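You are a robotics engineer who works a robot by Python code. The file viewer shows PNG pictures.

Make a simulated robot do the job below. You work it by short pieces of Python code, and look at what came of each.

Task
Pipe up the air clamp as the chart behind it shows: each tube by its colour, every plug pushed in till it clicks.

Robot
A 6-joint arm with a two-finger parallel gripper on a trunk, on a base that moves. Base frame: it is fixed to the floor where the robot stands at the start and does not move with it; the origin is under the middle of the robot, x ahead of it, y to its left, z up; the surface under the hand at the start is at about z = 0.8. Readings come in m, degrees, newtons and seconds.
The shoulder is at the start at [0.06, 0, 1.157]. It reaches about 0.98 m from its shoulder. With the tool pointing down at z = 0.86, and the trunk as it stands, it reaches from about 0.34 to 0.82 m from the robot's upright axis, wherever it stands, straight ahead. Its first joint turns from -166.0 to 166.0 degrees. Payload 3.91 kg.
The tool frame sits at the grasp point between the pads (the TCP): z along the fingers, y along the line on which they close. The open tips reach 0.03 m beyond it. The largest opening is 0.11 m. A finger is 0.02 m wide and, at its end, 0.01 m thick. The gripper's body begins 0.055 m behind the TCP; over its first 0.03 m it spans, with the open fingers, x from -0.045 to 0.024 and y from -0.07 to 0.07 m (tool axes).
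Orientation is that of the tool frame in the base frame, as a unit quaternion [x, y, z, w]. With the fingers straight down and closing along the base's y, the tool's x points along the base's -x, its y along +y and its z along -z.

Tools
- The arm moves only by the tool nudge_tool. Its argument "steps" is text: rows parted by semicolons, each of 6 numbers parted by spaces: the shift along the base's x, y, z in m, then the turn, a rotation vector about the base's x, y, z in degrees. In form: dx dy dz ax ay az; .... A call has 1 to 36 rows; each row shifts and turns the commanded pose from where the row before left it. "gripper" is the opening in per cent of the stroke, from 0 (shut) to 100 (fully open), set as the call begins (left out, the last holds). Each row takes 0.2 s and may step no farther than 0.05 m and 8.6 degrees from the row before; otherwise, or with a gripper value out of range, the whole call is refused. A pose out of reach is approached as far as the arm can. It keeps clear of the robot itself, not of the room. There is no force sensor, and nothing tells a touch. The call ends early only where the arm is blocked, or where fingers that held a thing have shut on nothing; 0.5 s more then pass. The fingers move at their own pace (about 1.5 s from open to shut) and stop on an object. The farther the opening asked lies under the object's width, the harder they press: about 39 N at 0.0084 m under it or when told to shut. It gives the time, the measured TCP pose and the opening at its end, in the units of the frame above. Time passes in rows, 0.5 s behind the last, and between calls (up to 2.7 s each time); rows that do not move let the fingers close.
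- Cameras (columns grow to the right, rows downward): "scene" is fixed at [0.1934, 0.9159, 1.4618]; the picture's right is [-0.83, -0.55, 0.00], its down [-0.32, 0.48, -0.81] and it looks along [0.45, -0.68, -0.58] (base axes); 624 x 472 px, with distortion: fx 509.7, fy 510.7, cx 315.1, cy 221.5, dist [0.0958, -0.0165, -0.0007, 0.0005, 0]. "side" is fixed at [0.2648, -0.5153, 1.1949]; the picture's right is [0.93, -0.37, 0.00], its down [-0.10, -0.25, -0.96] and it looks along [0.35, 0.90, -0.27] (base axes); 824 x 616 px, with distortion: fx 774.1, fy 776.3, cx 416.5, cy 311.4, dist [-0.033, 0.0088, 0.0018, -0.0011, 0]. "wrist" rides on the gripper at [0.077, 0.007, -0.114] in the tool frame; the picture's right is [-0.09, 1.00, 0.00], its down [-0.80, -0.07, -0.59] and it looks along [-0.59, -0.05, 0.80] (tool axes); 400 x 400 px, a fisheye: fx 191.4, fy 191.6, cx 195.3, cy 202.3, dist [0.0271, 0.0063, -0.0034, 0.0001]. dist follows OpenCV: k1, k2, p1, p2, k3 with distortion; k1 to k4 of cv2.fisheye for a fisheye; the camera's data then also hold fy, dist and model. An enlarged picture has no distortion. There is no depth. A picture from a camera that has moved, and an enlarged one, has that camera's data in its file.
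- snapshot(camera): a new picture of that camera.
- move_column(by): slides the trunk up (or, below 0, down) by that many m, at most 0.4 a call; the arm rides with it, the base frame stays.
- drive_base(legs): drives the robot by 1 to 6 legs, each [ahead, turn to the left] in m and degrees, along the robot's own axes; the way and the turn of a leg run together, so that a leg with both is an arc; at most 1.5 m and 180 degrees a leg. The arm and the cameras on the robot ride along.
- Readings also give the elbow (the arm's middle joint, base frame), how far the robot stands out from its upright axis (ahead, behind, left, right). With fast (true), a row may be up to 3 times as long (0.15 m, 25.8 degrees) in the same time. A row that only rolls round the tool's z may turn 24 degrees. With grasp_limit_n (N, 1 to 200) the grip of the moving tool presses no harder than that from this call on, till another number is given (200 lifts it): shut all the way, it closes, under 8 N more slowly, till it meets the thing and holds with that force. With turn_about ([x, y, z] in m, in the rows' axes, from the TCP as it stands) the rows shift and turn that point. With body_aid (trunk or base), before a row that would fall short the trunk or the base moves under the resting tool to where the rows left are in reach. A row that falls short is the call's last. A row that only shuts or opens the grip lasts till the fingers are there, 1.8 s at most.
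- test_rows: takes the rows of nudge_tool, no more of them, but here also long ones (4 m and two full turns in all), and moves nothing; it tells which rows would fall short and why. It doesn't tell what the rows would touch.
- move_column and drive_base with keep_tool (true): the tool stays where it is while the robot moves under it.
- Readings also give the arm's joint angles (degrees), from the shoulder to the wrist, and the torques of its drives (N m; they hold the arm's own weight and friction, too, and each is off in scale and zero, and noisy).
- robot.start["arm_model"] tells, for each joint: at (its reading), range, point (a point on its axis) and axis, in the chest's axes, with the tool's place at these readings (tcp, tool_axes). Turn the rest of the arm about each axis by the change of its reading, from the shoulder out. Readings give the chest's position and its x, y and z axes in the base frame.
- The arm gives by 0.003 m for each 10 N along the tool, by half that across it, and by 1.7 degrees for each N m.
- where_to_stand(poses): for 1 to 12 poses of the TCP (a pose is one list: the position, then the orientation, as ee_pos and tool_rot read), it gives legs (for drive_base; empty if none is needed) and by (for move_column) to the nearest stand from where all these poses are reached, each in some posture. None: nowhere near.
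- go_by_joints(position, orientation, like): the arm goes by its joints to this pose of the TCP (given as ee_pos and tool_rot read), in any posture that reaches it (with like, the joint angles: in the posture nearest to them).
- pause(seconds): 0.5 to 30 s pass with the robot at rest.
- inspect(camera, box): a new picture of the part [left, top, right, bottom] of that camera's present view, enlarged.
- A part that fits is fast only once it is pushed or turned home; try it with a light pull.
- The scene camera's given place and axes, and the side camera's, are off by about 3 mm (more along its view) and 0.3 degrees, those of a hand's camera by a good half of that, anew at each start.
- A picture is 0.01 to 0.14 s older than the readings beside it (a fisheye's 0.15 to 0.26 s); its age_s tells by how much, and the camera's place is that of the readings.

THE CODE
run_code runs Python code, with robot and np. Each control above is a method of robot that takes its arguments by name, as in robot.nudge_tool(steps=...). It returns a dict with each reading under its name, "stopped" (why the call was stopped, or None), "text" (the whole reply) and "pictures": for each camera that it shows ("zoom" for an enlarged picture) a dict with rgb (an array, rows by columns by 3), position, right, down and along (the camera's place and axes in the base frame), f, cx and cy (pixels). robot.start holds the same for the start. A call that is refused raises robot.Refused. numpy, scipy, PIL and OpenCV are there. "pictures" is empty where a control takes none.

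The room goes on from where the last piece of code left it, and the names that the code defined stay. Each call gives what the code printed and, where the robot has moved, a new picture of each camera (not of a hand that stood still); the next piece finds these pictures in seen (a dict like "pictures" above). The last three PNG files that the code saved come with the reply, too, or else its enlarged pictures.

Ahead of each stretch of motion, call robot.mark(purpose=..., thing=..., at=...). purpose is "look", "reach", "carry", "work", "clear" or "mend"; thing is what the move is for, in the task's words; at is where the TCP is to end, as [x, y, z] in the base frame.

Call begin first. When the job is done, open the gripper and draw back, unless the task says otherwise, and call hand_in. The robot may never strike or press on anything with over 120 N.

Request:
begin()

```text
The code runs in /workdir/runs/start0.
t: 0.0
ee_pos: [0.4112, -0.0922, 1.1275]
tool_rot: [-0.001, 1.0, 0.0, 0.0]
grip_width: 0.1103
joint angles: [14.7, 3.7, 0.0, 128.4, 0.0, 47.9, -14.7]
joint torques: [0.23, -11.03, 0.74, -6.86, -0.07, 0.0, -0.18]
elbow: [0.1204, -0.0194, 1.5534]
trunk travel left (down, up): [-0.582, 0.028]
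robot x, y, heading: [0.0025, -0.0019, 0.1]
stands out: [0.465, 0.26, 0.263, 0.263]
chest position: [-0.0005, 0.0003, 1.1566]
chest axes: [[1.0, 0.0, -0.0001], [0.0, 1.0, 0.0], [0.0001, 0.0, 1.0]]
at 0 s; pictures: scene, wrist, side
```

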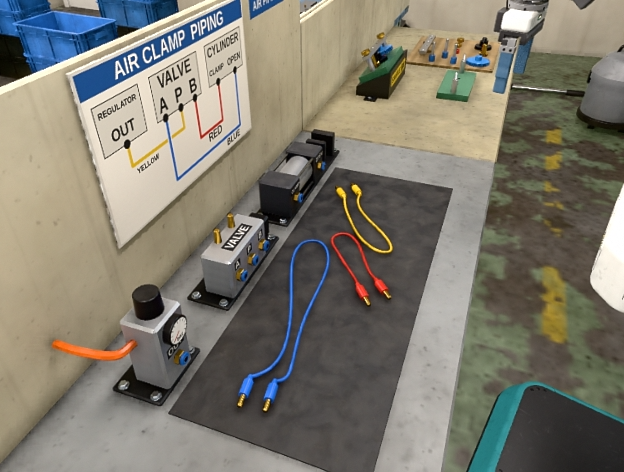

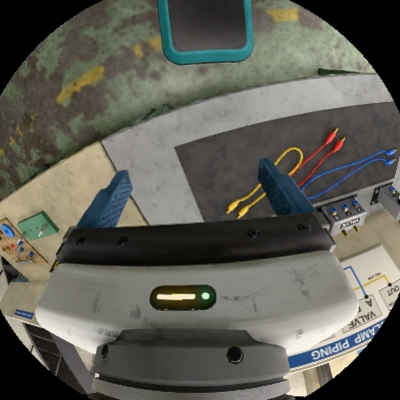

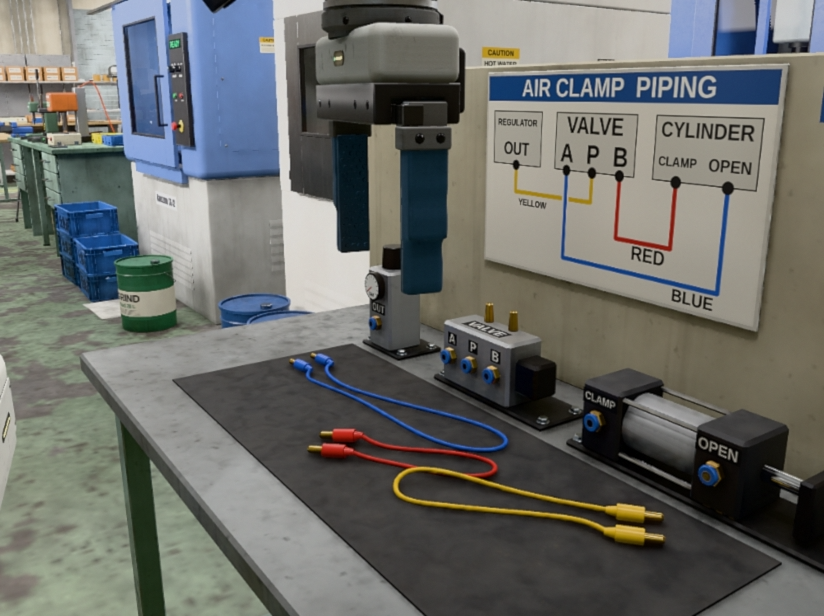

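```python
import cv2, json
from PIL import Image
print(robot.start.keys())
print(robot.start['text'])
print(robot.start['arm_model'])
for k,v in robot.start['pictures'].items():
    print(k,{a:(b if a!='rgb' else b.shape) for a,b in v.items()})
r=robot.inspect(camera='side',box=[340,230,580,410])
print({a:(b if a!='rgb' else b.shape) for a,b in r['pictures']['zoom'].items()})
r2=robot.inspect(camera='side',box=[560,350,824,560])
r3=robot.inspect(camera='side',box=[460,50,824,350])
```

```text
dict_keys(['stopped', 'text', 't', 'ee_pos', 'tool_rot', 'grip_width', 'joint angles', 'joint torques', 'elbow', 'trunk travel left (down, up)', 'robot x, y, heading', 'stands out', 'chest position', 'chest axes', 'pictures', 'arm_model'])
t: 0.0
ee_pos: [0.4112, -0.0922, 1.1275]
tool_rot: [-0.001, 1.0, 0.0, 0.0]
grip_width: 0.1103
joint angles: [14.7, 3.7, 0.0, 128.4, 0.0, 47.9, -14.7]
joint torques: [0.23, -11.03, 0.74, -6.86, -0.07, 0.0, -0.18]
elbow: [0.1204, -0.0194, 1.5534]
trunk travel left (down, up): [-0.582, 0.028]
robot x, y, heading: [0.0025, -0.0019, 0.1]
stands out: [0.465, 0.26, 0.263, 0.263]
chest position: [-0.0005, 0.0003, 1.1566]
chest axes: [[1.0, 0.0, -0.0001], [0.0, 1.0, 0.0], [0.0001, 0.0, 1.0]]
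{'at': [14.66, 3.66, 0.0, 128.42, 0.0, 47.92, -14.66], 'range': [[-164.0, 164.0], [-84.0, 118.0], [0.0, 0.0], [2.0, 147.0], [-164.0, 164.0], [-115.0, 115.0], [-172.0, 172.0]], 'point': [[0.0599, 0.0, -0.1598], [0.0599, 0.0, 0.0002], [0.0673, -0.002, 0.1199], [0.1211, -0.016, 0.3969], [0.2306, -0.0447, 0.3456], [0.4113, -0.0919, 0.177], [0.4113, -0.0919, 0.107]], 'axis': [[0.0001, 0.0, -1.0], [0.253, 0.9675, 0.0], [0.0, 0.0, 0.0], [0.253, 0.9675, 0.0], [0.7181, -0.1878, -0.6702], [0.253, 0.9675, 0.0], [0.0, 0.0, -1.0]], 'slides': [False, False, False, False, False, False, False], 'tcp': [0.4113, -0.0919, -0.028], 'tool_axes': [[-1.0, 0.0, 0.0], [0.0, 1.0, 0.0], [0.0, 0.0, -1.0]]}
scene {'position': array([0.1934, 0.9159, 1.4618]), 'right': array([-0.8348, -0.5506,  0.    ]), 'down': array([-0.3198,  0.4848, -0.8141]), 'along': array([ 0.4482, -0.6796, -0.5808]), 'f': 509.7, 'cx': 315.1, 'cy': 221.5, 'fy': 510.7, 'dist': array([ 0.0958, -0.0165, -0.0007,  0.0005,  0.    ]), 'model': 'radial', 'age_s': 0.11, 'rgb': (472, 624, 3)}
wrist {'position': array([ 0.3341, -0.0852,  1.2436]), 'right': array([0.0883, 0.9961, 0.0011]), 'down': array([ 0.802 , -0.0717,  0.593 ]), 'along': array([ 0.5908, -0.0514, -0.8052]), 'f': 191.4, 'cx': 195.3, 'cy': 202.3, 'fy': 191.6, 'dist': array([ 0.0271,  0.0063, -0.0034,  0.0001]), 'model': 'fisheye', 'age_s': 0.205, 'rgb': (400, 400, 3)}
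side {'position': array([ 0.2648, -0.5153,  1.1949]), 'right': array([ 0.9299, -0.3677,  0.    ]), 'down': array([-0.0993, -0.2511, -0.9629]), 'along': array([ 0.3541,  0.8954, -0.27  ]), 'f': 774.1, 'cx': 416.5, 'cy': 311.4, 'fy': 776.3, 'dist': array([-0.033 ,  0.0088,  0.0018, -0.0011,  0.    ]), 'model': 'radial', 'age_s': 0.058, 'rgb': (616, 824, 3)}
{'position': array([ 0.2648, -0.5153,  1.1949]), 'right': array([ 0.9299, -0.3677,  0.    ]), 'down': array([-0.0993, -0.2511, -0.9629]), 'along': array([ 0.3541,  0.8954, -0.27  ]), 'f': 2638.0, 'cx': 263.0, 'cy': 277.6, 'age_s': 0.058, 'rgb': (613, 824, 3)}
at 0 s; pictures: 002_zoom.png, 003_zoom.png, 004_zoom.png
```

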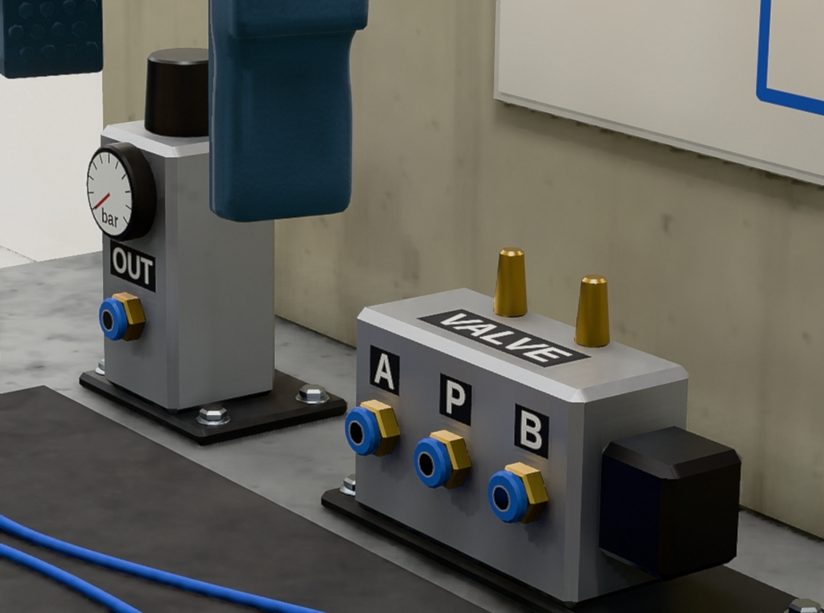

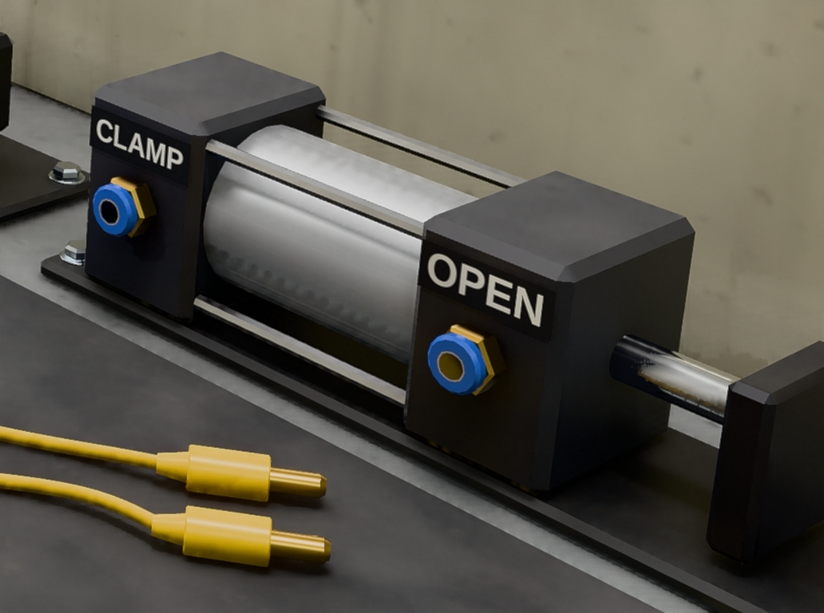

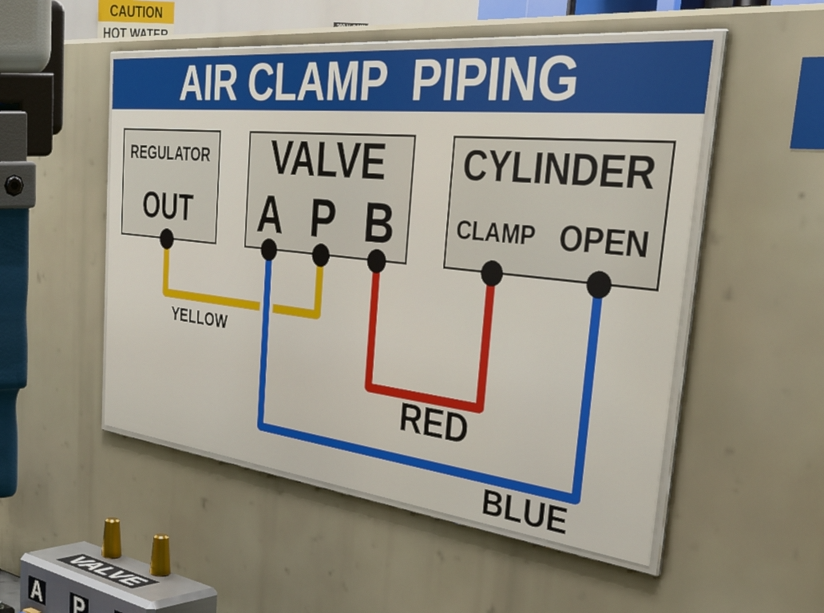

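```python
from scipy.spatial.transform import Rotation as Rot
Z={}
def zoom(name,cam,box,save=True):
    r=robot.inspect(camera=cam,box=[int(b) for b in box]); p=r['pictures']['zoom']; Z[name]=p
    if save: Image.fromarray(p['rgb']).save(name+'.png')
    return p
def ray(p,uv):
    u,v=uv
    fy=p.get('fy',p['f'])
    K=np.array([[p['f'],0,p['cx']],[0,fy,p['cy']],[0,0,1.]])
    if 'dist' in p and p.get('model')=='fisheye':
        xy=cv2.fisheye.undistortPoints(np.array([[[u,v]]],float),K,np.array(p['dist'],float))[0,0]
    elif 'dist' in p:
        xy=cv2.undistortPoints(np.array([[[u,v]]],float),K,np.array(p['dist'],float))[0,0]
    else: xy=[(u-p['cx'])/p['f'],(v-p['cy'])/fy]
    d=xy[0]*np.array(p['right'])+xy[1]*np.array(p['down'])+np.array(p['along'])
    return np.array(p['position'],float),d/np.linalg.norm(d)
def proj(p,X):
    X=np.array(X,float)-p['position']
    c=np.array([X@p['right'],X@p['down'],X@p['along']])
    fy=p.get('fy',p['f'])
    K=np.array([[p['f'],0,p['cx']],[0,fy,p['cy']],[0,0,1.]])
    if 'dist' in p and p.get('model')=='fisheye':
        r=np.hypot(c[0],c[1]); th=np.arctan2(r,c[2]); k=p['dist']
        td=th*(1+k[0]*th**2+k[1]*th**4+k[2]*th**6+k[3]*th**8)
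        return np.array([p['cx']+p['f']*td*c[0]/r,p['cy']+fy*td*c[1]/r])
    if 'dist' in p:
        return cv2.projectPoints(c[None],np.zeros(3),np.zeros(3),K,np.array(p['dist'],float))[0][0,0]
    return np.array([p['cx']+p['f']*c[0]/c[2],p['cy']+fy*c[1]/c[2]])
def tri(rays):
    A=np.zeros((3,3));b=np.zeros(3)
    for o,d in rays:
        M=np.eye(3)-np.outer(d,d);A+=M;b+=M@o
    X=np.linalg.solve(A,b)
    return X,[np.linalg.norm(np.cross(X-o,d)) for o,d in rays]
def onz(p,uv,z):
    o,d=ray(p,uv);return o+d*(z-o[2])/d[2]
np.set_printoptions(precision=4,suppress=True,linewidth=160)
for n,b in [('sc_reg',[115,315,219,405]),('sc_valve',[185,225,289,305]),('sc_cyl',[250,140,354,220])]:
    p=zoom(n,'scene',b);print(p['f'],p['cx'],p['cy'],p['rgb'].shape)
```

```text
2705.9 1086.2 -488.0 (471, 624, 3)
3016.0 771.8 -20.7 (471, 624, 3)
3016.0 389.2 479.9 (471, 624, 3)
at 0 s; pictures: sc_reg.png, sc_valve.png, sc_cyl.png
```

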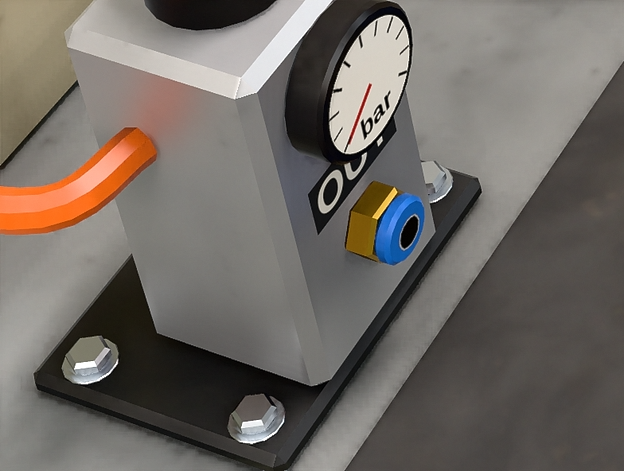

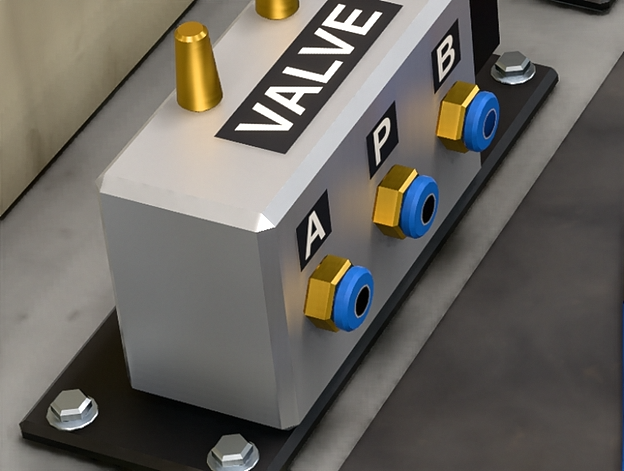

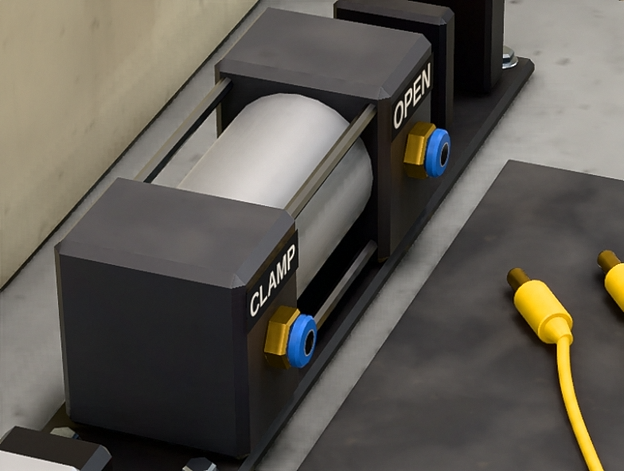

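```python
for n,b in [('sd_reg',[335,270,473,373]),('sd_valve',[420,300,558,403]),('sd_cyl',[580,385,738,503])]:
    p=zoom(n,'side',b);print(p['f'],p['cx'],p['cy'],p['rgb'].shape)
```

```text
4622.0 486.4 246.5 (613, 824, 3)
4613.8 -20.7 68.3 (613, 824, 3)
3982.4 -843.2 -376.6 (613, 824, 3)
at 0 s; pictures: sd_reg.png, sd_valve.png, sd_cyl.png
```

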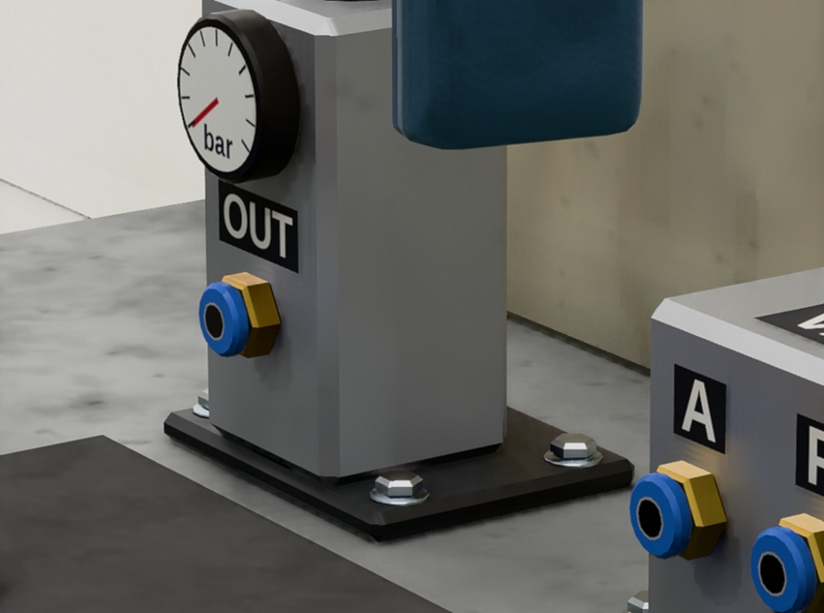

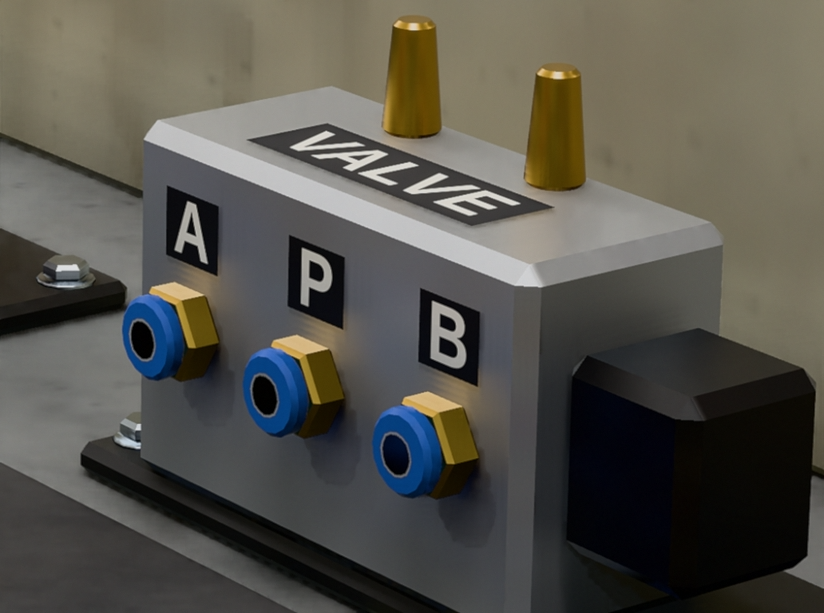

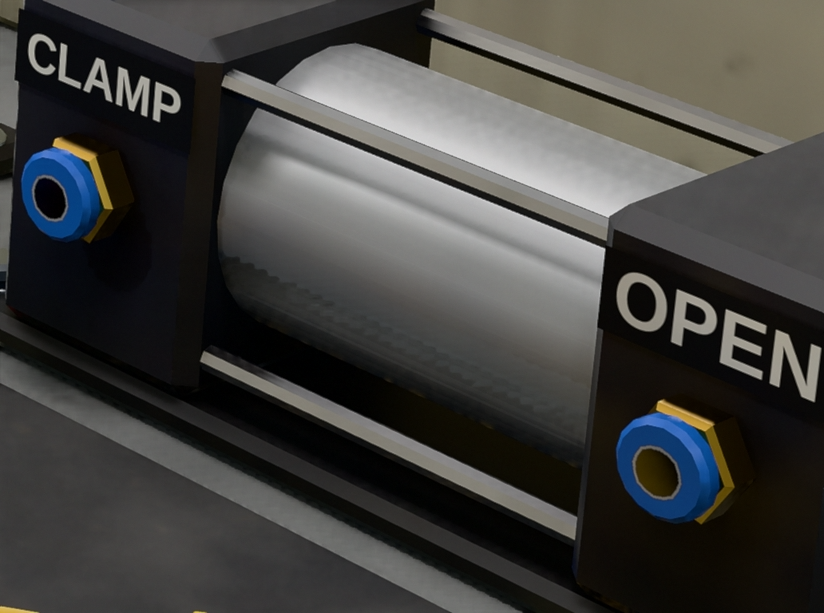

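```python
obs={'OUT':[('sc_reg',(409.5,231)),('sd_reg',(213.5,320.5))],
'A':[('sc_valve',(362.5,301)),('sd_valve',(142,339.5))],
'P':[('sc_valve',(428,209)),('sd_valve',(264.5,394.5))],
'B':[('sc_valve',(490,123)),('sd_valve',(396,455))],
'CLAMP':[('sc_cyl',(309,343)),('sd_cyl',(50.5,197.5))],
'OPEN':[('sc_cyl',(444,154)),('sd_cyl',(656.5,472))]}
P={}
for k,o in obs.items():
    X,e=tri([ray(Z[n],uv) for n,uv in o]);P[k]=X;print(k,X,np.array(e))
for n,b in [('sd_blue',[265,320,403,423]),('sd_red',[285,390,423,493]),('sd_yel',[560,470,698,573])]:
    p=zoom(n,'side',b)
```

```text
OUT [0.6303 0.599  0.8482] [0.0028 0.0028]
A [0.6736 0.4099 0.8487] [0.0032 0.0032]
P [0.6841 0.3652 0.8488] [0.0033 0.0033]
B [0.6943 0.32   0.8489] [0.0035 0.0035]
CLAMP [0.7346 0.146  0.8493] [0.0037 0.0037]
OPEN [ 0.7682 -0.0001  0.8498] [0.0042 0.0042]
at 0 s; pictures: sd_blue.png, sd_red.png, sd_yel.png
```

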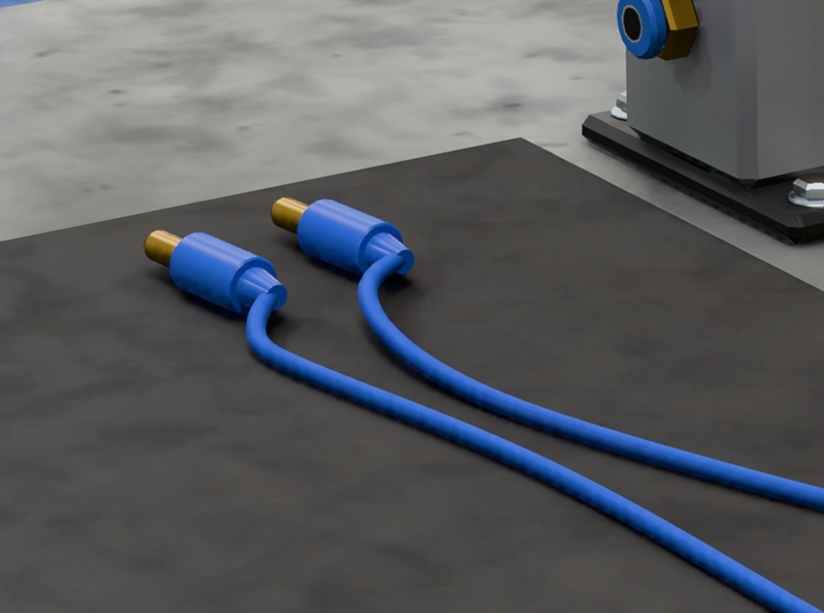

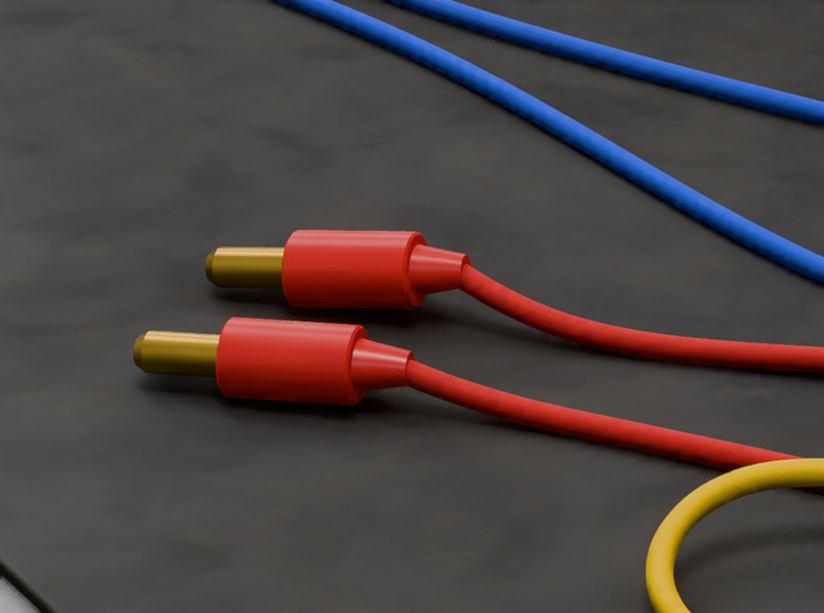

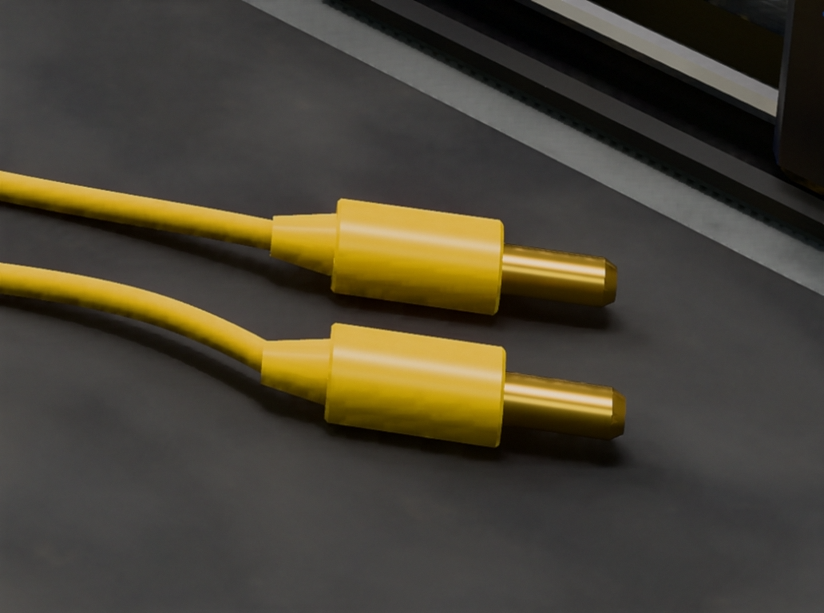

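```python
for n,b in [('sc_blue',[210,350,314,430]),('sc_red',[320,250,424,330]),('sc_yel',[305,165,409,245])]:
    p=zoom(n,'scene',b)
```

```text
at 0 s; pictures: sc_blue.png, sc_red.png, sc_yel.png
```

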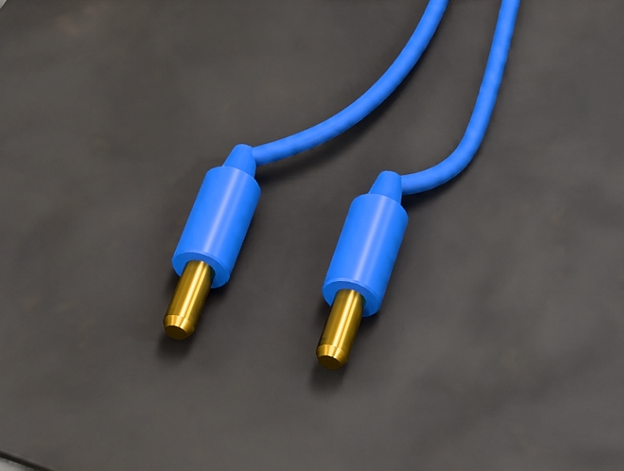

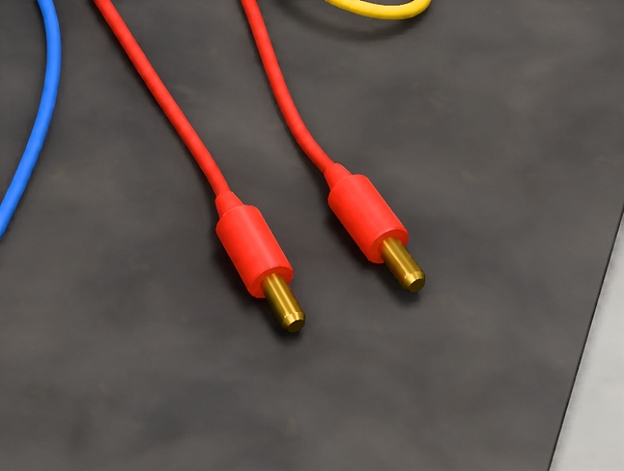

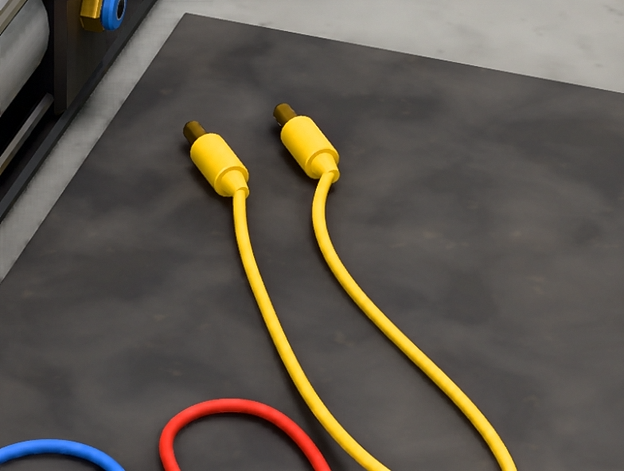

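```python
pobs={
'b1_tip':[('sc_blue',(176,332)),('sd_blue',(281,210))],
'b1_tail':[('sc_blue',(244,151)),('sd_blue',(404,262))],
'b2_tip':[('sc_blue',(329,362)),('sd_blue',(154,244))],
'b2_tail':[('sc_blue',(390,177)),('sd_blue',(276,297))],
'r1_tip':[('sc_red',(295,326)),('sd_red',(208,267))],
'r1_tail':[('sc_red',(224,196)),('sd_red',(466,272))],
'r2_tip':[('sc_red',(417,285)),('sd_red',(136,352))],
'r2_tail':[('sc_red',(332,170)),('sd_red',(411,369))],
'y1_tip':[('sc_yel',(191,126)),('sd_yel',(616,283))],
'y1_tail':[('sc_yel',(241,192)),('sd_yel',(272,235))],
'y2_tip':[('sc_yel',(281,109)),('sd_yel',(625,415))],
'y2_tail':[('sc_yel',(331,176)),('sd_yel',(262,362))],
}
for k,o in pobs.items():
    X,e=tri([ray(Z[n],uv) for n,uv in o]);P[k]=X;print(k,X,np.array(e))
for c in ['b1','b2','r1','r2','y1','y2']:
    d=P[c+'_tip']-P[c+'_tail'];print(c,np.linalg.norm(d),np.degrees(np.arctan2(d[1],d[0])))
d=P['OUT']-P['OPEN'];print(np.degrees(np.arctan2(d[1],d[0])))
zoom('sd_hand','side',[280,60,600,300])
zoom('sc_hand','scene',[440,0,580,105])
zoom('w0','wrist',[170,90,400,260])
```

```text
b1_tip [0.5335 0.5977 0.808 ] [0.0024 0.0024]
b1_tail [0.5528 0.5473 0.8083] [0.003 0.003]
b2_tip [0.4972 0.5837 0.808 ] [0.0025 0.0025]
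b2_tail [0.5165 0.5331 0.8086] [0.0029 0.0029]
r1_tip [0.472  0.3135 0.8071] [0.0033 0.0033]
r1_tail [0.5156 0.2808 0.8129] [0.0034 0.0034]
r2_tip [0.4487 0.2783 0.8083] [0.0032 0.0032]
r2_tail [0.4942 0.2485 0.8104] [0.0033 0.0033]
y1_tip [0.7284 0.0071 0.8102] [0.0041 0.0041]
y1_tail [0.6852 0.0394 0.8107] [0.0043 0.0043]
y2_tip [ 0.7044 -0.0249  0.8103] [0.0041 0.0041]
y2_tail [0.6617 0.0083 0.8101] [0.0042 0.0042]
b1 0.05395218727864289 110.98223397744049
b2 0.05412822815753832 110.89988964932581
r1 0.05478457788265806 143.12241551462515
r2 0.05448832604571039 146.70294656955787
y1 0.053924610732557755 -36.734026142169284
y2 0.05404998844653644 -37.96277797639197
102.96853574673962
at 0 s; pictures: sd_hand.png, sc_hand.png, w0.png
```

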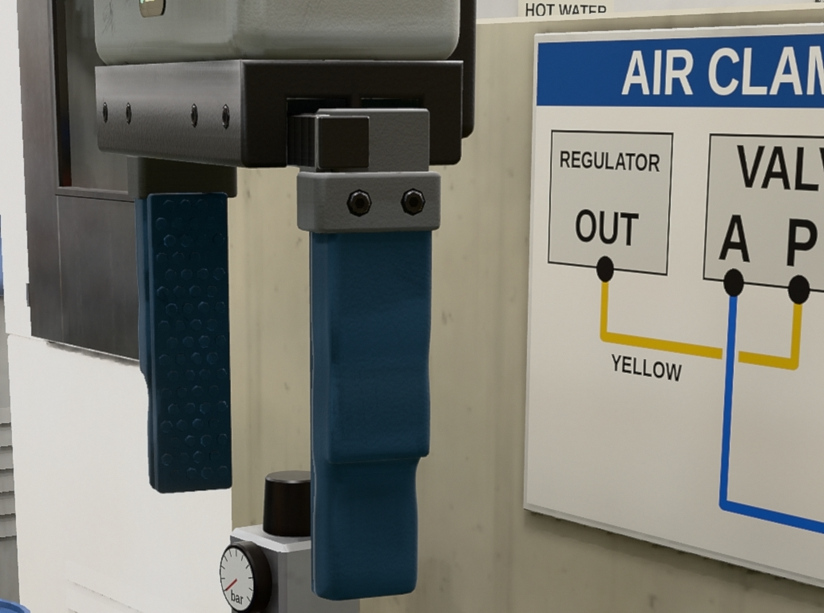

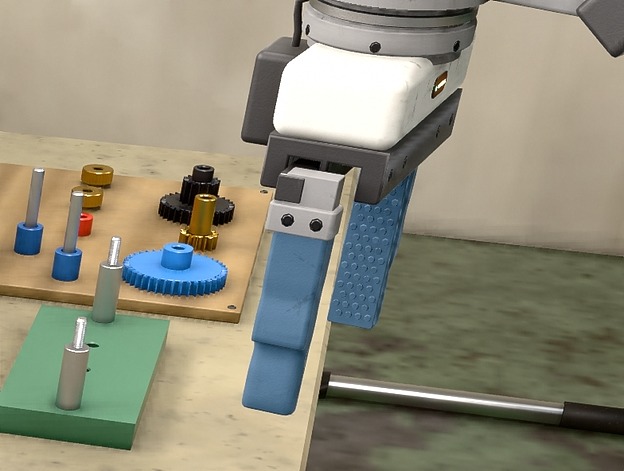

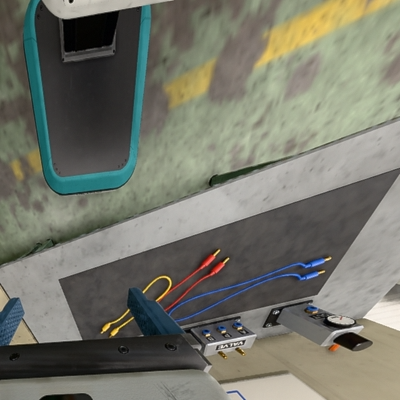

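```python
def projN(p,X):
    X=np.array(X,float).reshape(-1,3)-p['position']
    c=np.stack([X@p['right'],X@p['down'],X@p['along']],1)
    fy=p.get('fy',p['f'])
    if 'dist' in p and p.get('model')=='fisheye':
        r=np.hypot(c[:,0],c[:,1])+1e-12; th=np.arctan2(r,c[:,2]); k=p['dist']
        td=th*(1+k[0]*th**2+k[1]*th**4+k[2]*th**6+k[3]*th**8)
        return np.stack([p['cx']+p['f']*td*c[:,0]/r,p['cy']+fy*td*c[:,1]/r],1)
    x=c[:,0]/c[:,2];y=c[:,1]/c[:,2]
    if 'dist' in p:
        k1,k2,p1,p2,k3=p['dist'];r2=x*x+y*y;g=1+k1*r2+k2*r2**2+k3*r2**3
        x,y=x*g+2*p1*x*y+p2*(r2+2*x*x),y*g+p1*(r2+2*y*y)+2*p2*x*y
    return np.stack([p['cx']+p['f']*x,p['cy']+fy*y],1)
def topview(p,name,z=0.805):
    xs=np.arange(0.90,0.30,-0.001);ys=np.arange(0.75,-0.2,-0.001)
    Y,X=np.meshgrid(ys,xs)
    uv=projN(p,np.stack([X.ravel(),Y.ravel(),np.full(X.size,z)],1)).reshape(X.shape+(2,)).astype(np.float32)
    im=cv2.remap(p['rgb'],uv[...,0],uv[...,1],cv2.INTER_LINEAR)
    for x in np.arange(0.4,0.9,0.1):
        r=int(round((0.9-x)*1000));cv2.line(im,(0,r),(im.shape[1],r),(120,160,120),1);cv2.putText(im,'%.1f'%x,(2,r-2),0,0.4,(255,255,255))
    for y in np.arange(-0.1,0.75,0.1):
        c=int(round((0.75-y)*1000));cv2.line(im,(c,0),(c,im.shape[0]),(120,160,120),1);cv2.putText(im,'%.1f'%y,(c+2,12),0,0.4,(255,255,255))
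    Image.fromarray(im).save(name+'.png')
p=zoom('sc_all','scene',[90,130,520,460],save=False);topview(p,'top')
zoom('sd_f1','side',[320,195,458,298]);zoom('sc_f1','scene',[460,20,564,99])
```

```text
at 0 s; pictures: top.png, sd_f1.png, sc_f1.png
```

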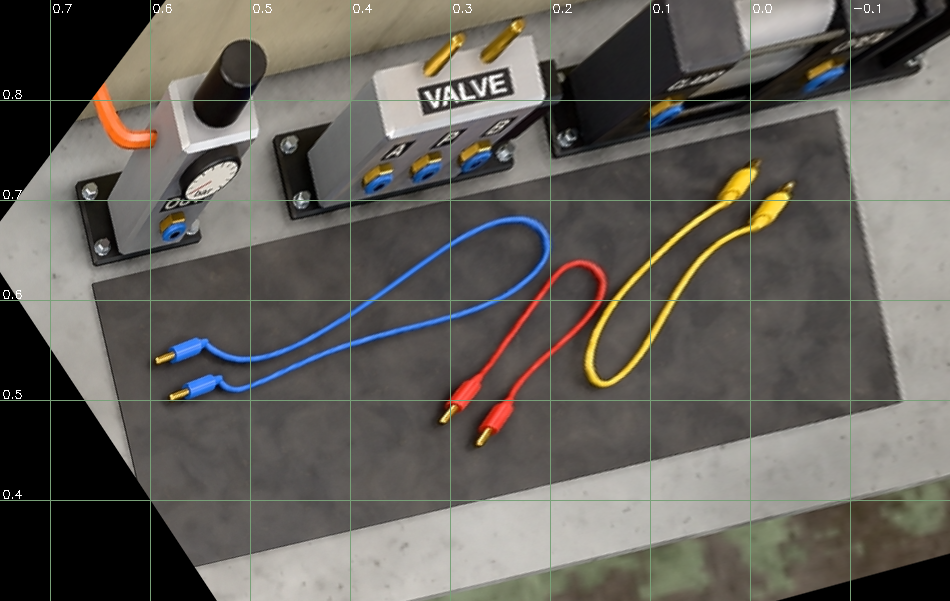

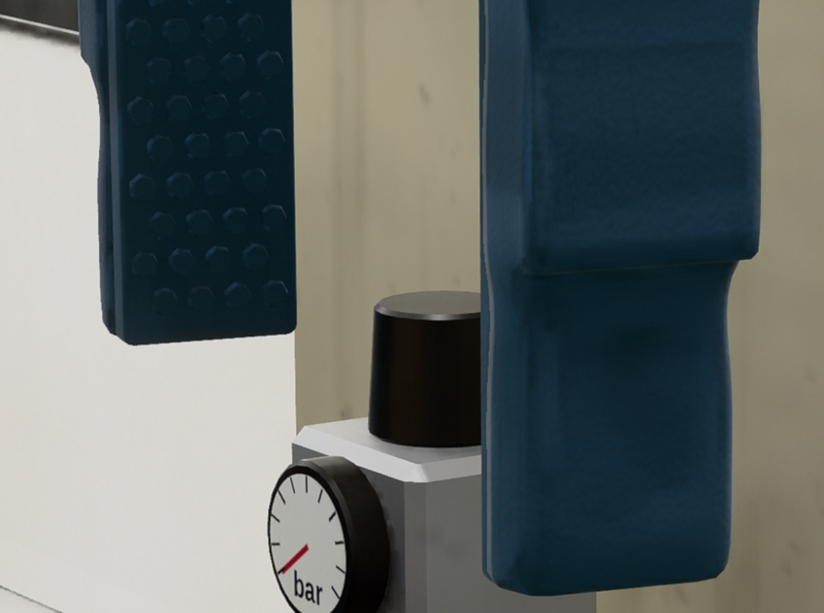

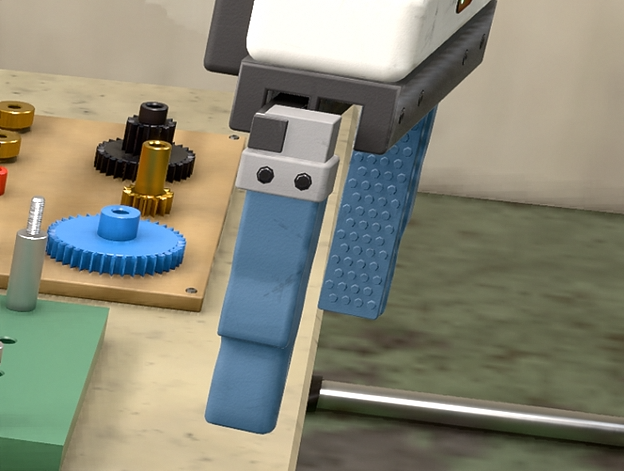

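```python
def onplane(p,uv,p0,n):
    o,d=ray(p,uv);n=np.array(n,float);return o+d*((np.array(p0)-o)@n)/(d@n)
e0=np.array(robot.start['ee_pos'])
print('side: left pad inner')
for uv in [(122,343),(296,332),(122,100),(294,100)]:
    print(onplane(Z['sd_f1'],uv,e0+[0,0.055,0],[0,1,0])-e0)
print('side: right outer')
for uv in [(520,596),(728,578),(527,273),(757,258)]:
    print(onplane(Z['sd_f1'],uv,e0+[0,-0.065,0],[0,1,0])-e0)
print('scene: right pad inner')
for uv in [(320,308),(377,320)]:
    print(onplane(Z['sc_f1'],uv,e0+[0,-0.055,0],[0,1,0])-e0)
print('scene: left outer')
for uv in [(205,423),(270,434)]:
    print(onplane(Z['sc_f1'],uv,e0+[0,0.065,0],[0,1,0])-e0)
ax=np.array([np.cos(np.radians(13)),np.sin(np.radians(13)),0]);lat=np.array([-ax[1],ax[0],0]);up=np.array([0,0,1.])
B=np.stack([ax,lat,up])
g,e=tri([ray(Z['sc_reg'],(370,85)),ray(Z['sd_reg'],(217,99))]);print('gauge',B@(g-P['OUT']),e)
g,e=tri([ray(Z['sc_valve'],(191,30)),ray(Z['sd_valve'],(414,19))]);print('silencer',B@(g-P['P']),e)
g,e=tri([ray(Z['sc_valve'],(267,222)),ray(Z['sd_valve'],(151,130))]);print('valve corner',B@(g-P['P']),e)
def toolR(yaw,tilt):
    # plug points along yaw; tilt>0: fingers point down and forward
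    return Rot.from_euler('z',yaw,degrees=True)*Rot.from_euler('y',-tilt,degrees=True)*Rot.from_quat([0,1,0,0])
print(toolR(0,30).as_matrix())
for tilt in [0,15,30]:
    poses=[]
    for k in ['OUT','A','P','B','CLAMP','OPEN']:
        R=toolR(13,tilt);poses.append(list(P[k]-0.01*ax-R.apply([0,0,0.024]))+list(R.as_quat()))
    for c in ['b1','b2','r1','r2','y1','y2']:
        d=P[c+'_tip']-P[c+'_tail'];R=toolR(np.degrees(np.arctan2(d[1],d[0])),tilt)
        poses.append(list(P[c+'_tail']+d*23/54-R.apply([0,0,0.024]))+list(R.as_quat()))
    print(tilt,robot.where_to_stand(poses=[[float(a) for a in q] for q in poses])['text'])
    for q,n in zip(poses,['OUT','A','P','B','CLAMP','OPEN','b1','b2','r1','r2','y1','y2']):
        print('   ',n,robot.where_to_stand(poses=[[float(a) for a in q]])['text'].replace('\n',' '))
```

```text
side: left pad inner
[-0.0105  0.055  -0.0317]
[ 0.0094  0.055  -0.0319]
[-0.0098  0.055  -0.0052]
[ 0.0096  0.055  -0.0062]
side: right outer
[-0.0099 -0.065  -0.0314]
[ 0.0095 -0.065  -0.0317]
[-0.0092 -0.065  -0.0034]
[ 0.0119 -0.065  -0.0036]
scene: right pad inner
[ 0.0129 -0.055  -0.0255]
[-0.0061 -0.055  -0.0259]
scene: left outer
[ 0.0131  0.065  -0.0262]
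[-0.0069  0.065  -0.0254]
gauge [0.0022 0.0005 0.0598] [np.float64(0.0025979725674775468), np.float64(0.0025979725674773876)]
silencer [0.0616 0.0254 0.0719] [np.float64(0.003138708640233006), np.float64(0.0031387086402333017)]
valve corner [0.017  0.0665 0.0424] [np.float64(0.0030395106898701936), np.float64(0.00303951068987002)]
[[-0.866  0.     0.5  ]
 [ 0.     1.     0.   ]
 [-0.5    0.    -0.866]]
0 legs: [[0.0, 45.0], [0.2121, 0.0], [0.0, -45.0]]
by: 0.0
    OUT legs: [[0.0, 45.0], [0.2121, 0.0], [0.0, -45.0]] by: 0.0
    A legs: [[0.15, 0.0]] by: 0.0
    P legs: [[0.0, 45.0], [0.1061, 0.0], [0.0, -45.0]] by: 0.0
    B legs: [[0.0, 45.0], [0.1061, 0.0], [0.0, -45.0]] by: 0.0
    CLAMP legs: [[0.075, 0.0]] by: 0.0
    OPEN legs: [[0.075, 0.0]] by: 0.0
    b1 legs: [[0.0, 26.6], [0.1677, 0.0], [0.0, -26.6]] by: 0.0
    b2 legs: [[0.0, 45.0], [0.1061, 0.0], [0.0, -45.0]] by: 0.0
    r1 legs: [] by: 0.0
    r2 legs: [] by: 0.0
    y1 legs: [[0.075, 0.0]] by: 0.0
    y2 legs: [] by: -0.1
15 legs: [[0.0, 63.4], [0.1677, 0.0], [0.0, -63.4]]
by: 0.0
    OUT legs: [[0.0, 63.4], [0.1677, 0.0], [0.0, -63.4]] by: 0.0
    A legs: [[0.075, 0.0]] by: 0.0
    P legs: [[0.075, 0.0]] by: 0.0
    B legs: [[0.075, 0.0]] by: 0.0
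    CLAMP legs: [] by: 0.0
    OPEN legs: [[0.075, 0.0]] by: 0.0
    b1 legs: [[0.0, 45.0], [0.1061, 0.0], [0.0, -45.0]] by: -0.1
    b2 legs: [[0.0, 45.0], [0.1061, 0.0], [0.0, -45.0]] by: 0.0
    r1 legs: [] by: 0.0
    r2 legs: [] by: 0.0
    y1 legs: [] by: 0.0
    y2 legs: [] by: 0.0
30 legs: [[0.0, 45.0], [0.1061, 0.0], [0.0, -45.0]]
by: 0.0
    OUT legs: [[0.0, 63.4], [0.1677, 0.0], [0.0, -63.4]] by: 0.0
    A legs: [[0.075, 0.0]] by: 0.0
    P legs: [] by: 0.0
    B legs: [] by: 0.0
    CLAMP legs: [] by: 0.0
    OPEN legs: [] by: 0.0
    b1 legs: [[0.0, 45.0], [0.1061, 0.0], [0.0, -45.0]] by: 0.0
    b2 legs: [[0.0, 45.0], [0.1061, 0.0], [0.0, -45.0]] by: 0.0
    r1 legs: [] by: 0.0
    r2 legs: [] by: 0.0
    y1 legs: [] by: 0.0
    y2 legs: [] by: 0.0
at 0 s; pictures: scene, wrist, side
```

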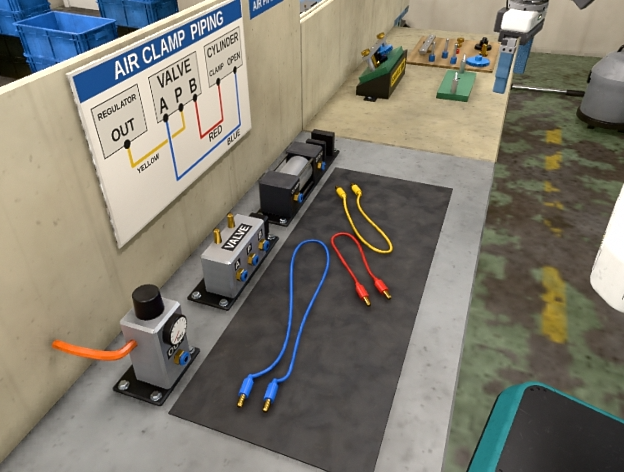

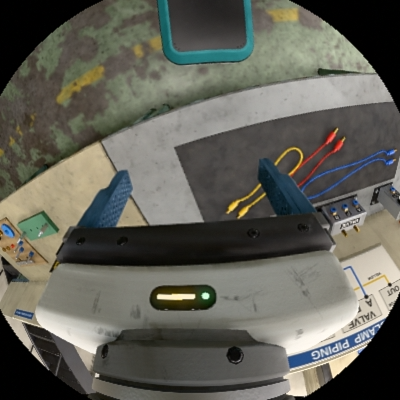

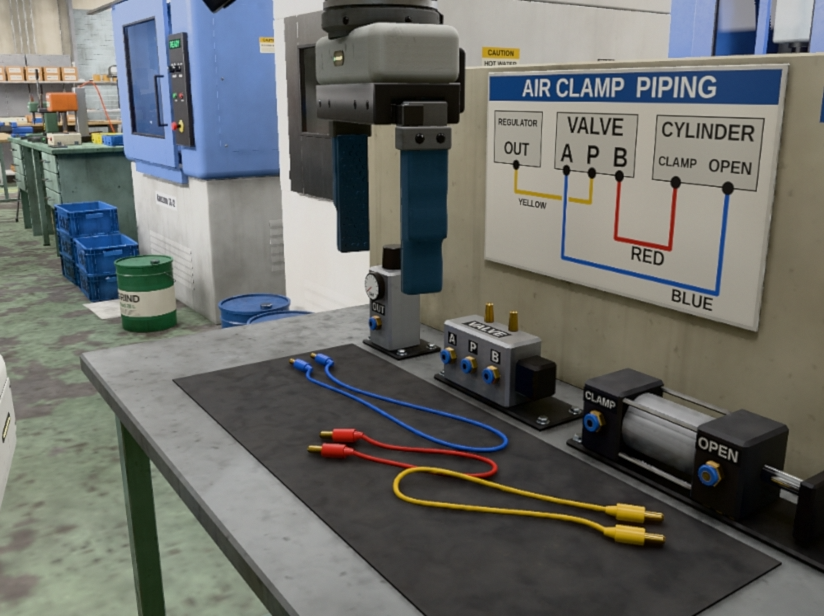

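```python
def plug_guess(c):
    d=P[c+'_tip']-P[c+'_tail'];return P[c+'_tail']+d*23/54,np.degrees(np.arctan2(d[1],d[0]))
g,yaw=plug_guess('r1')
robot.mark(purpose='reach',thing='red tube, first plug',at=[float(g[0]),float(g[1]),0.833])
r=robot.drive_base(legs=[[0,75],[0.11,-62]])
print(r['text'])
last=r
s=robot.snapshot(camera='wrist');print(s['text']);w=s['pictures']['wrist'];print({a:b for a,b in w.items() if a!='rgb'})
```

```text
t: 6.9
ee_pos: [0.4939, 0.1002, 1.1277]
tool_rot: [-0.131, 0.991, 0.001, -0.001]
grip_width: 0.1103
joint angles: [14.8, 3.7, 0.0, 128.3, 0.2, 48.1, -14.9]
joint torques: [0.36, -11.13, 0.7, -6.88, -0.04, -0.05, -0.19]
elbow: [0.1926, 0.0985, 1.5518]
trunk travel left (down, up): [-0.582, 0.028]
robot x, y, heading: [0.0718, 0.0822, 14.5]
stands out: [0.466, 0.26, 0.263, 0.263]
chest position: [0.0724, 0.0826, 1.156]
chest axes: [[0.9659, 0.2588, 0.0], [-0.2588, 0.9659, 0.0003], [0.0001, -0.0003, 1.0]]
taken
{'position': array([0.4181, 0.0862, 1.243 ]), 'right': array([-0.1731,  0.9849,  0.0041]), 'down': array([0.7927, 0.1369, 0.5941]), 'along': array([ 0.5845,  0.106 , -0.8044]), 'f': 191.4, 'cx': 195.3, 'cy': 202.3, 'fy': 191.6, 'dist': array([ 0.0271,  0.0063, -0.0034,  0.0001]), 'model': 'fisheye', 'age_s': 0.199}
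at 7 s; pictures: scene, wrist, side
```

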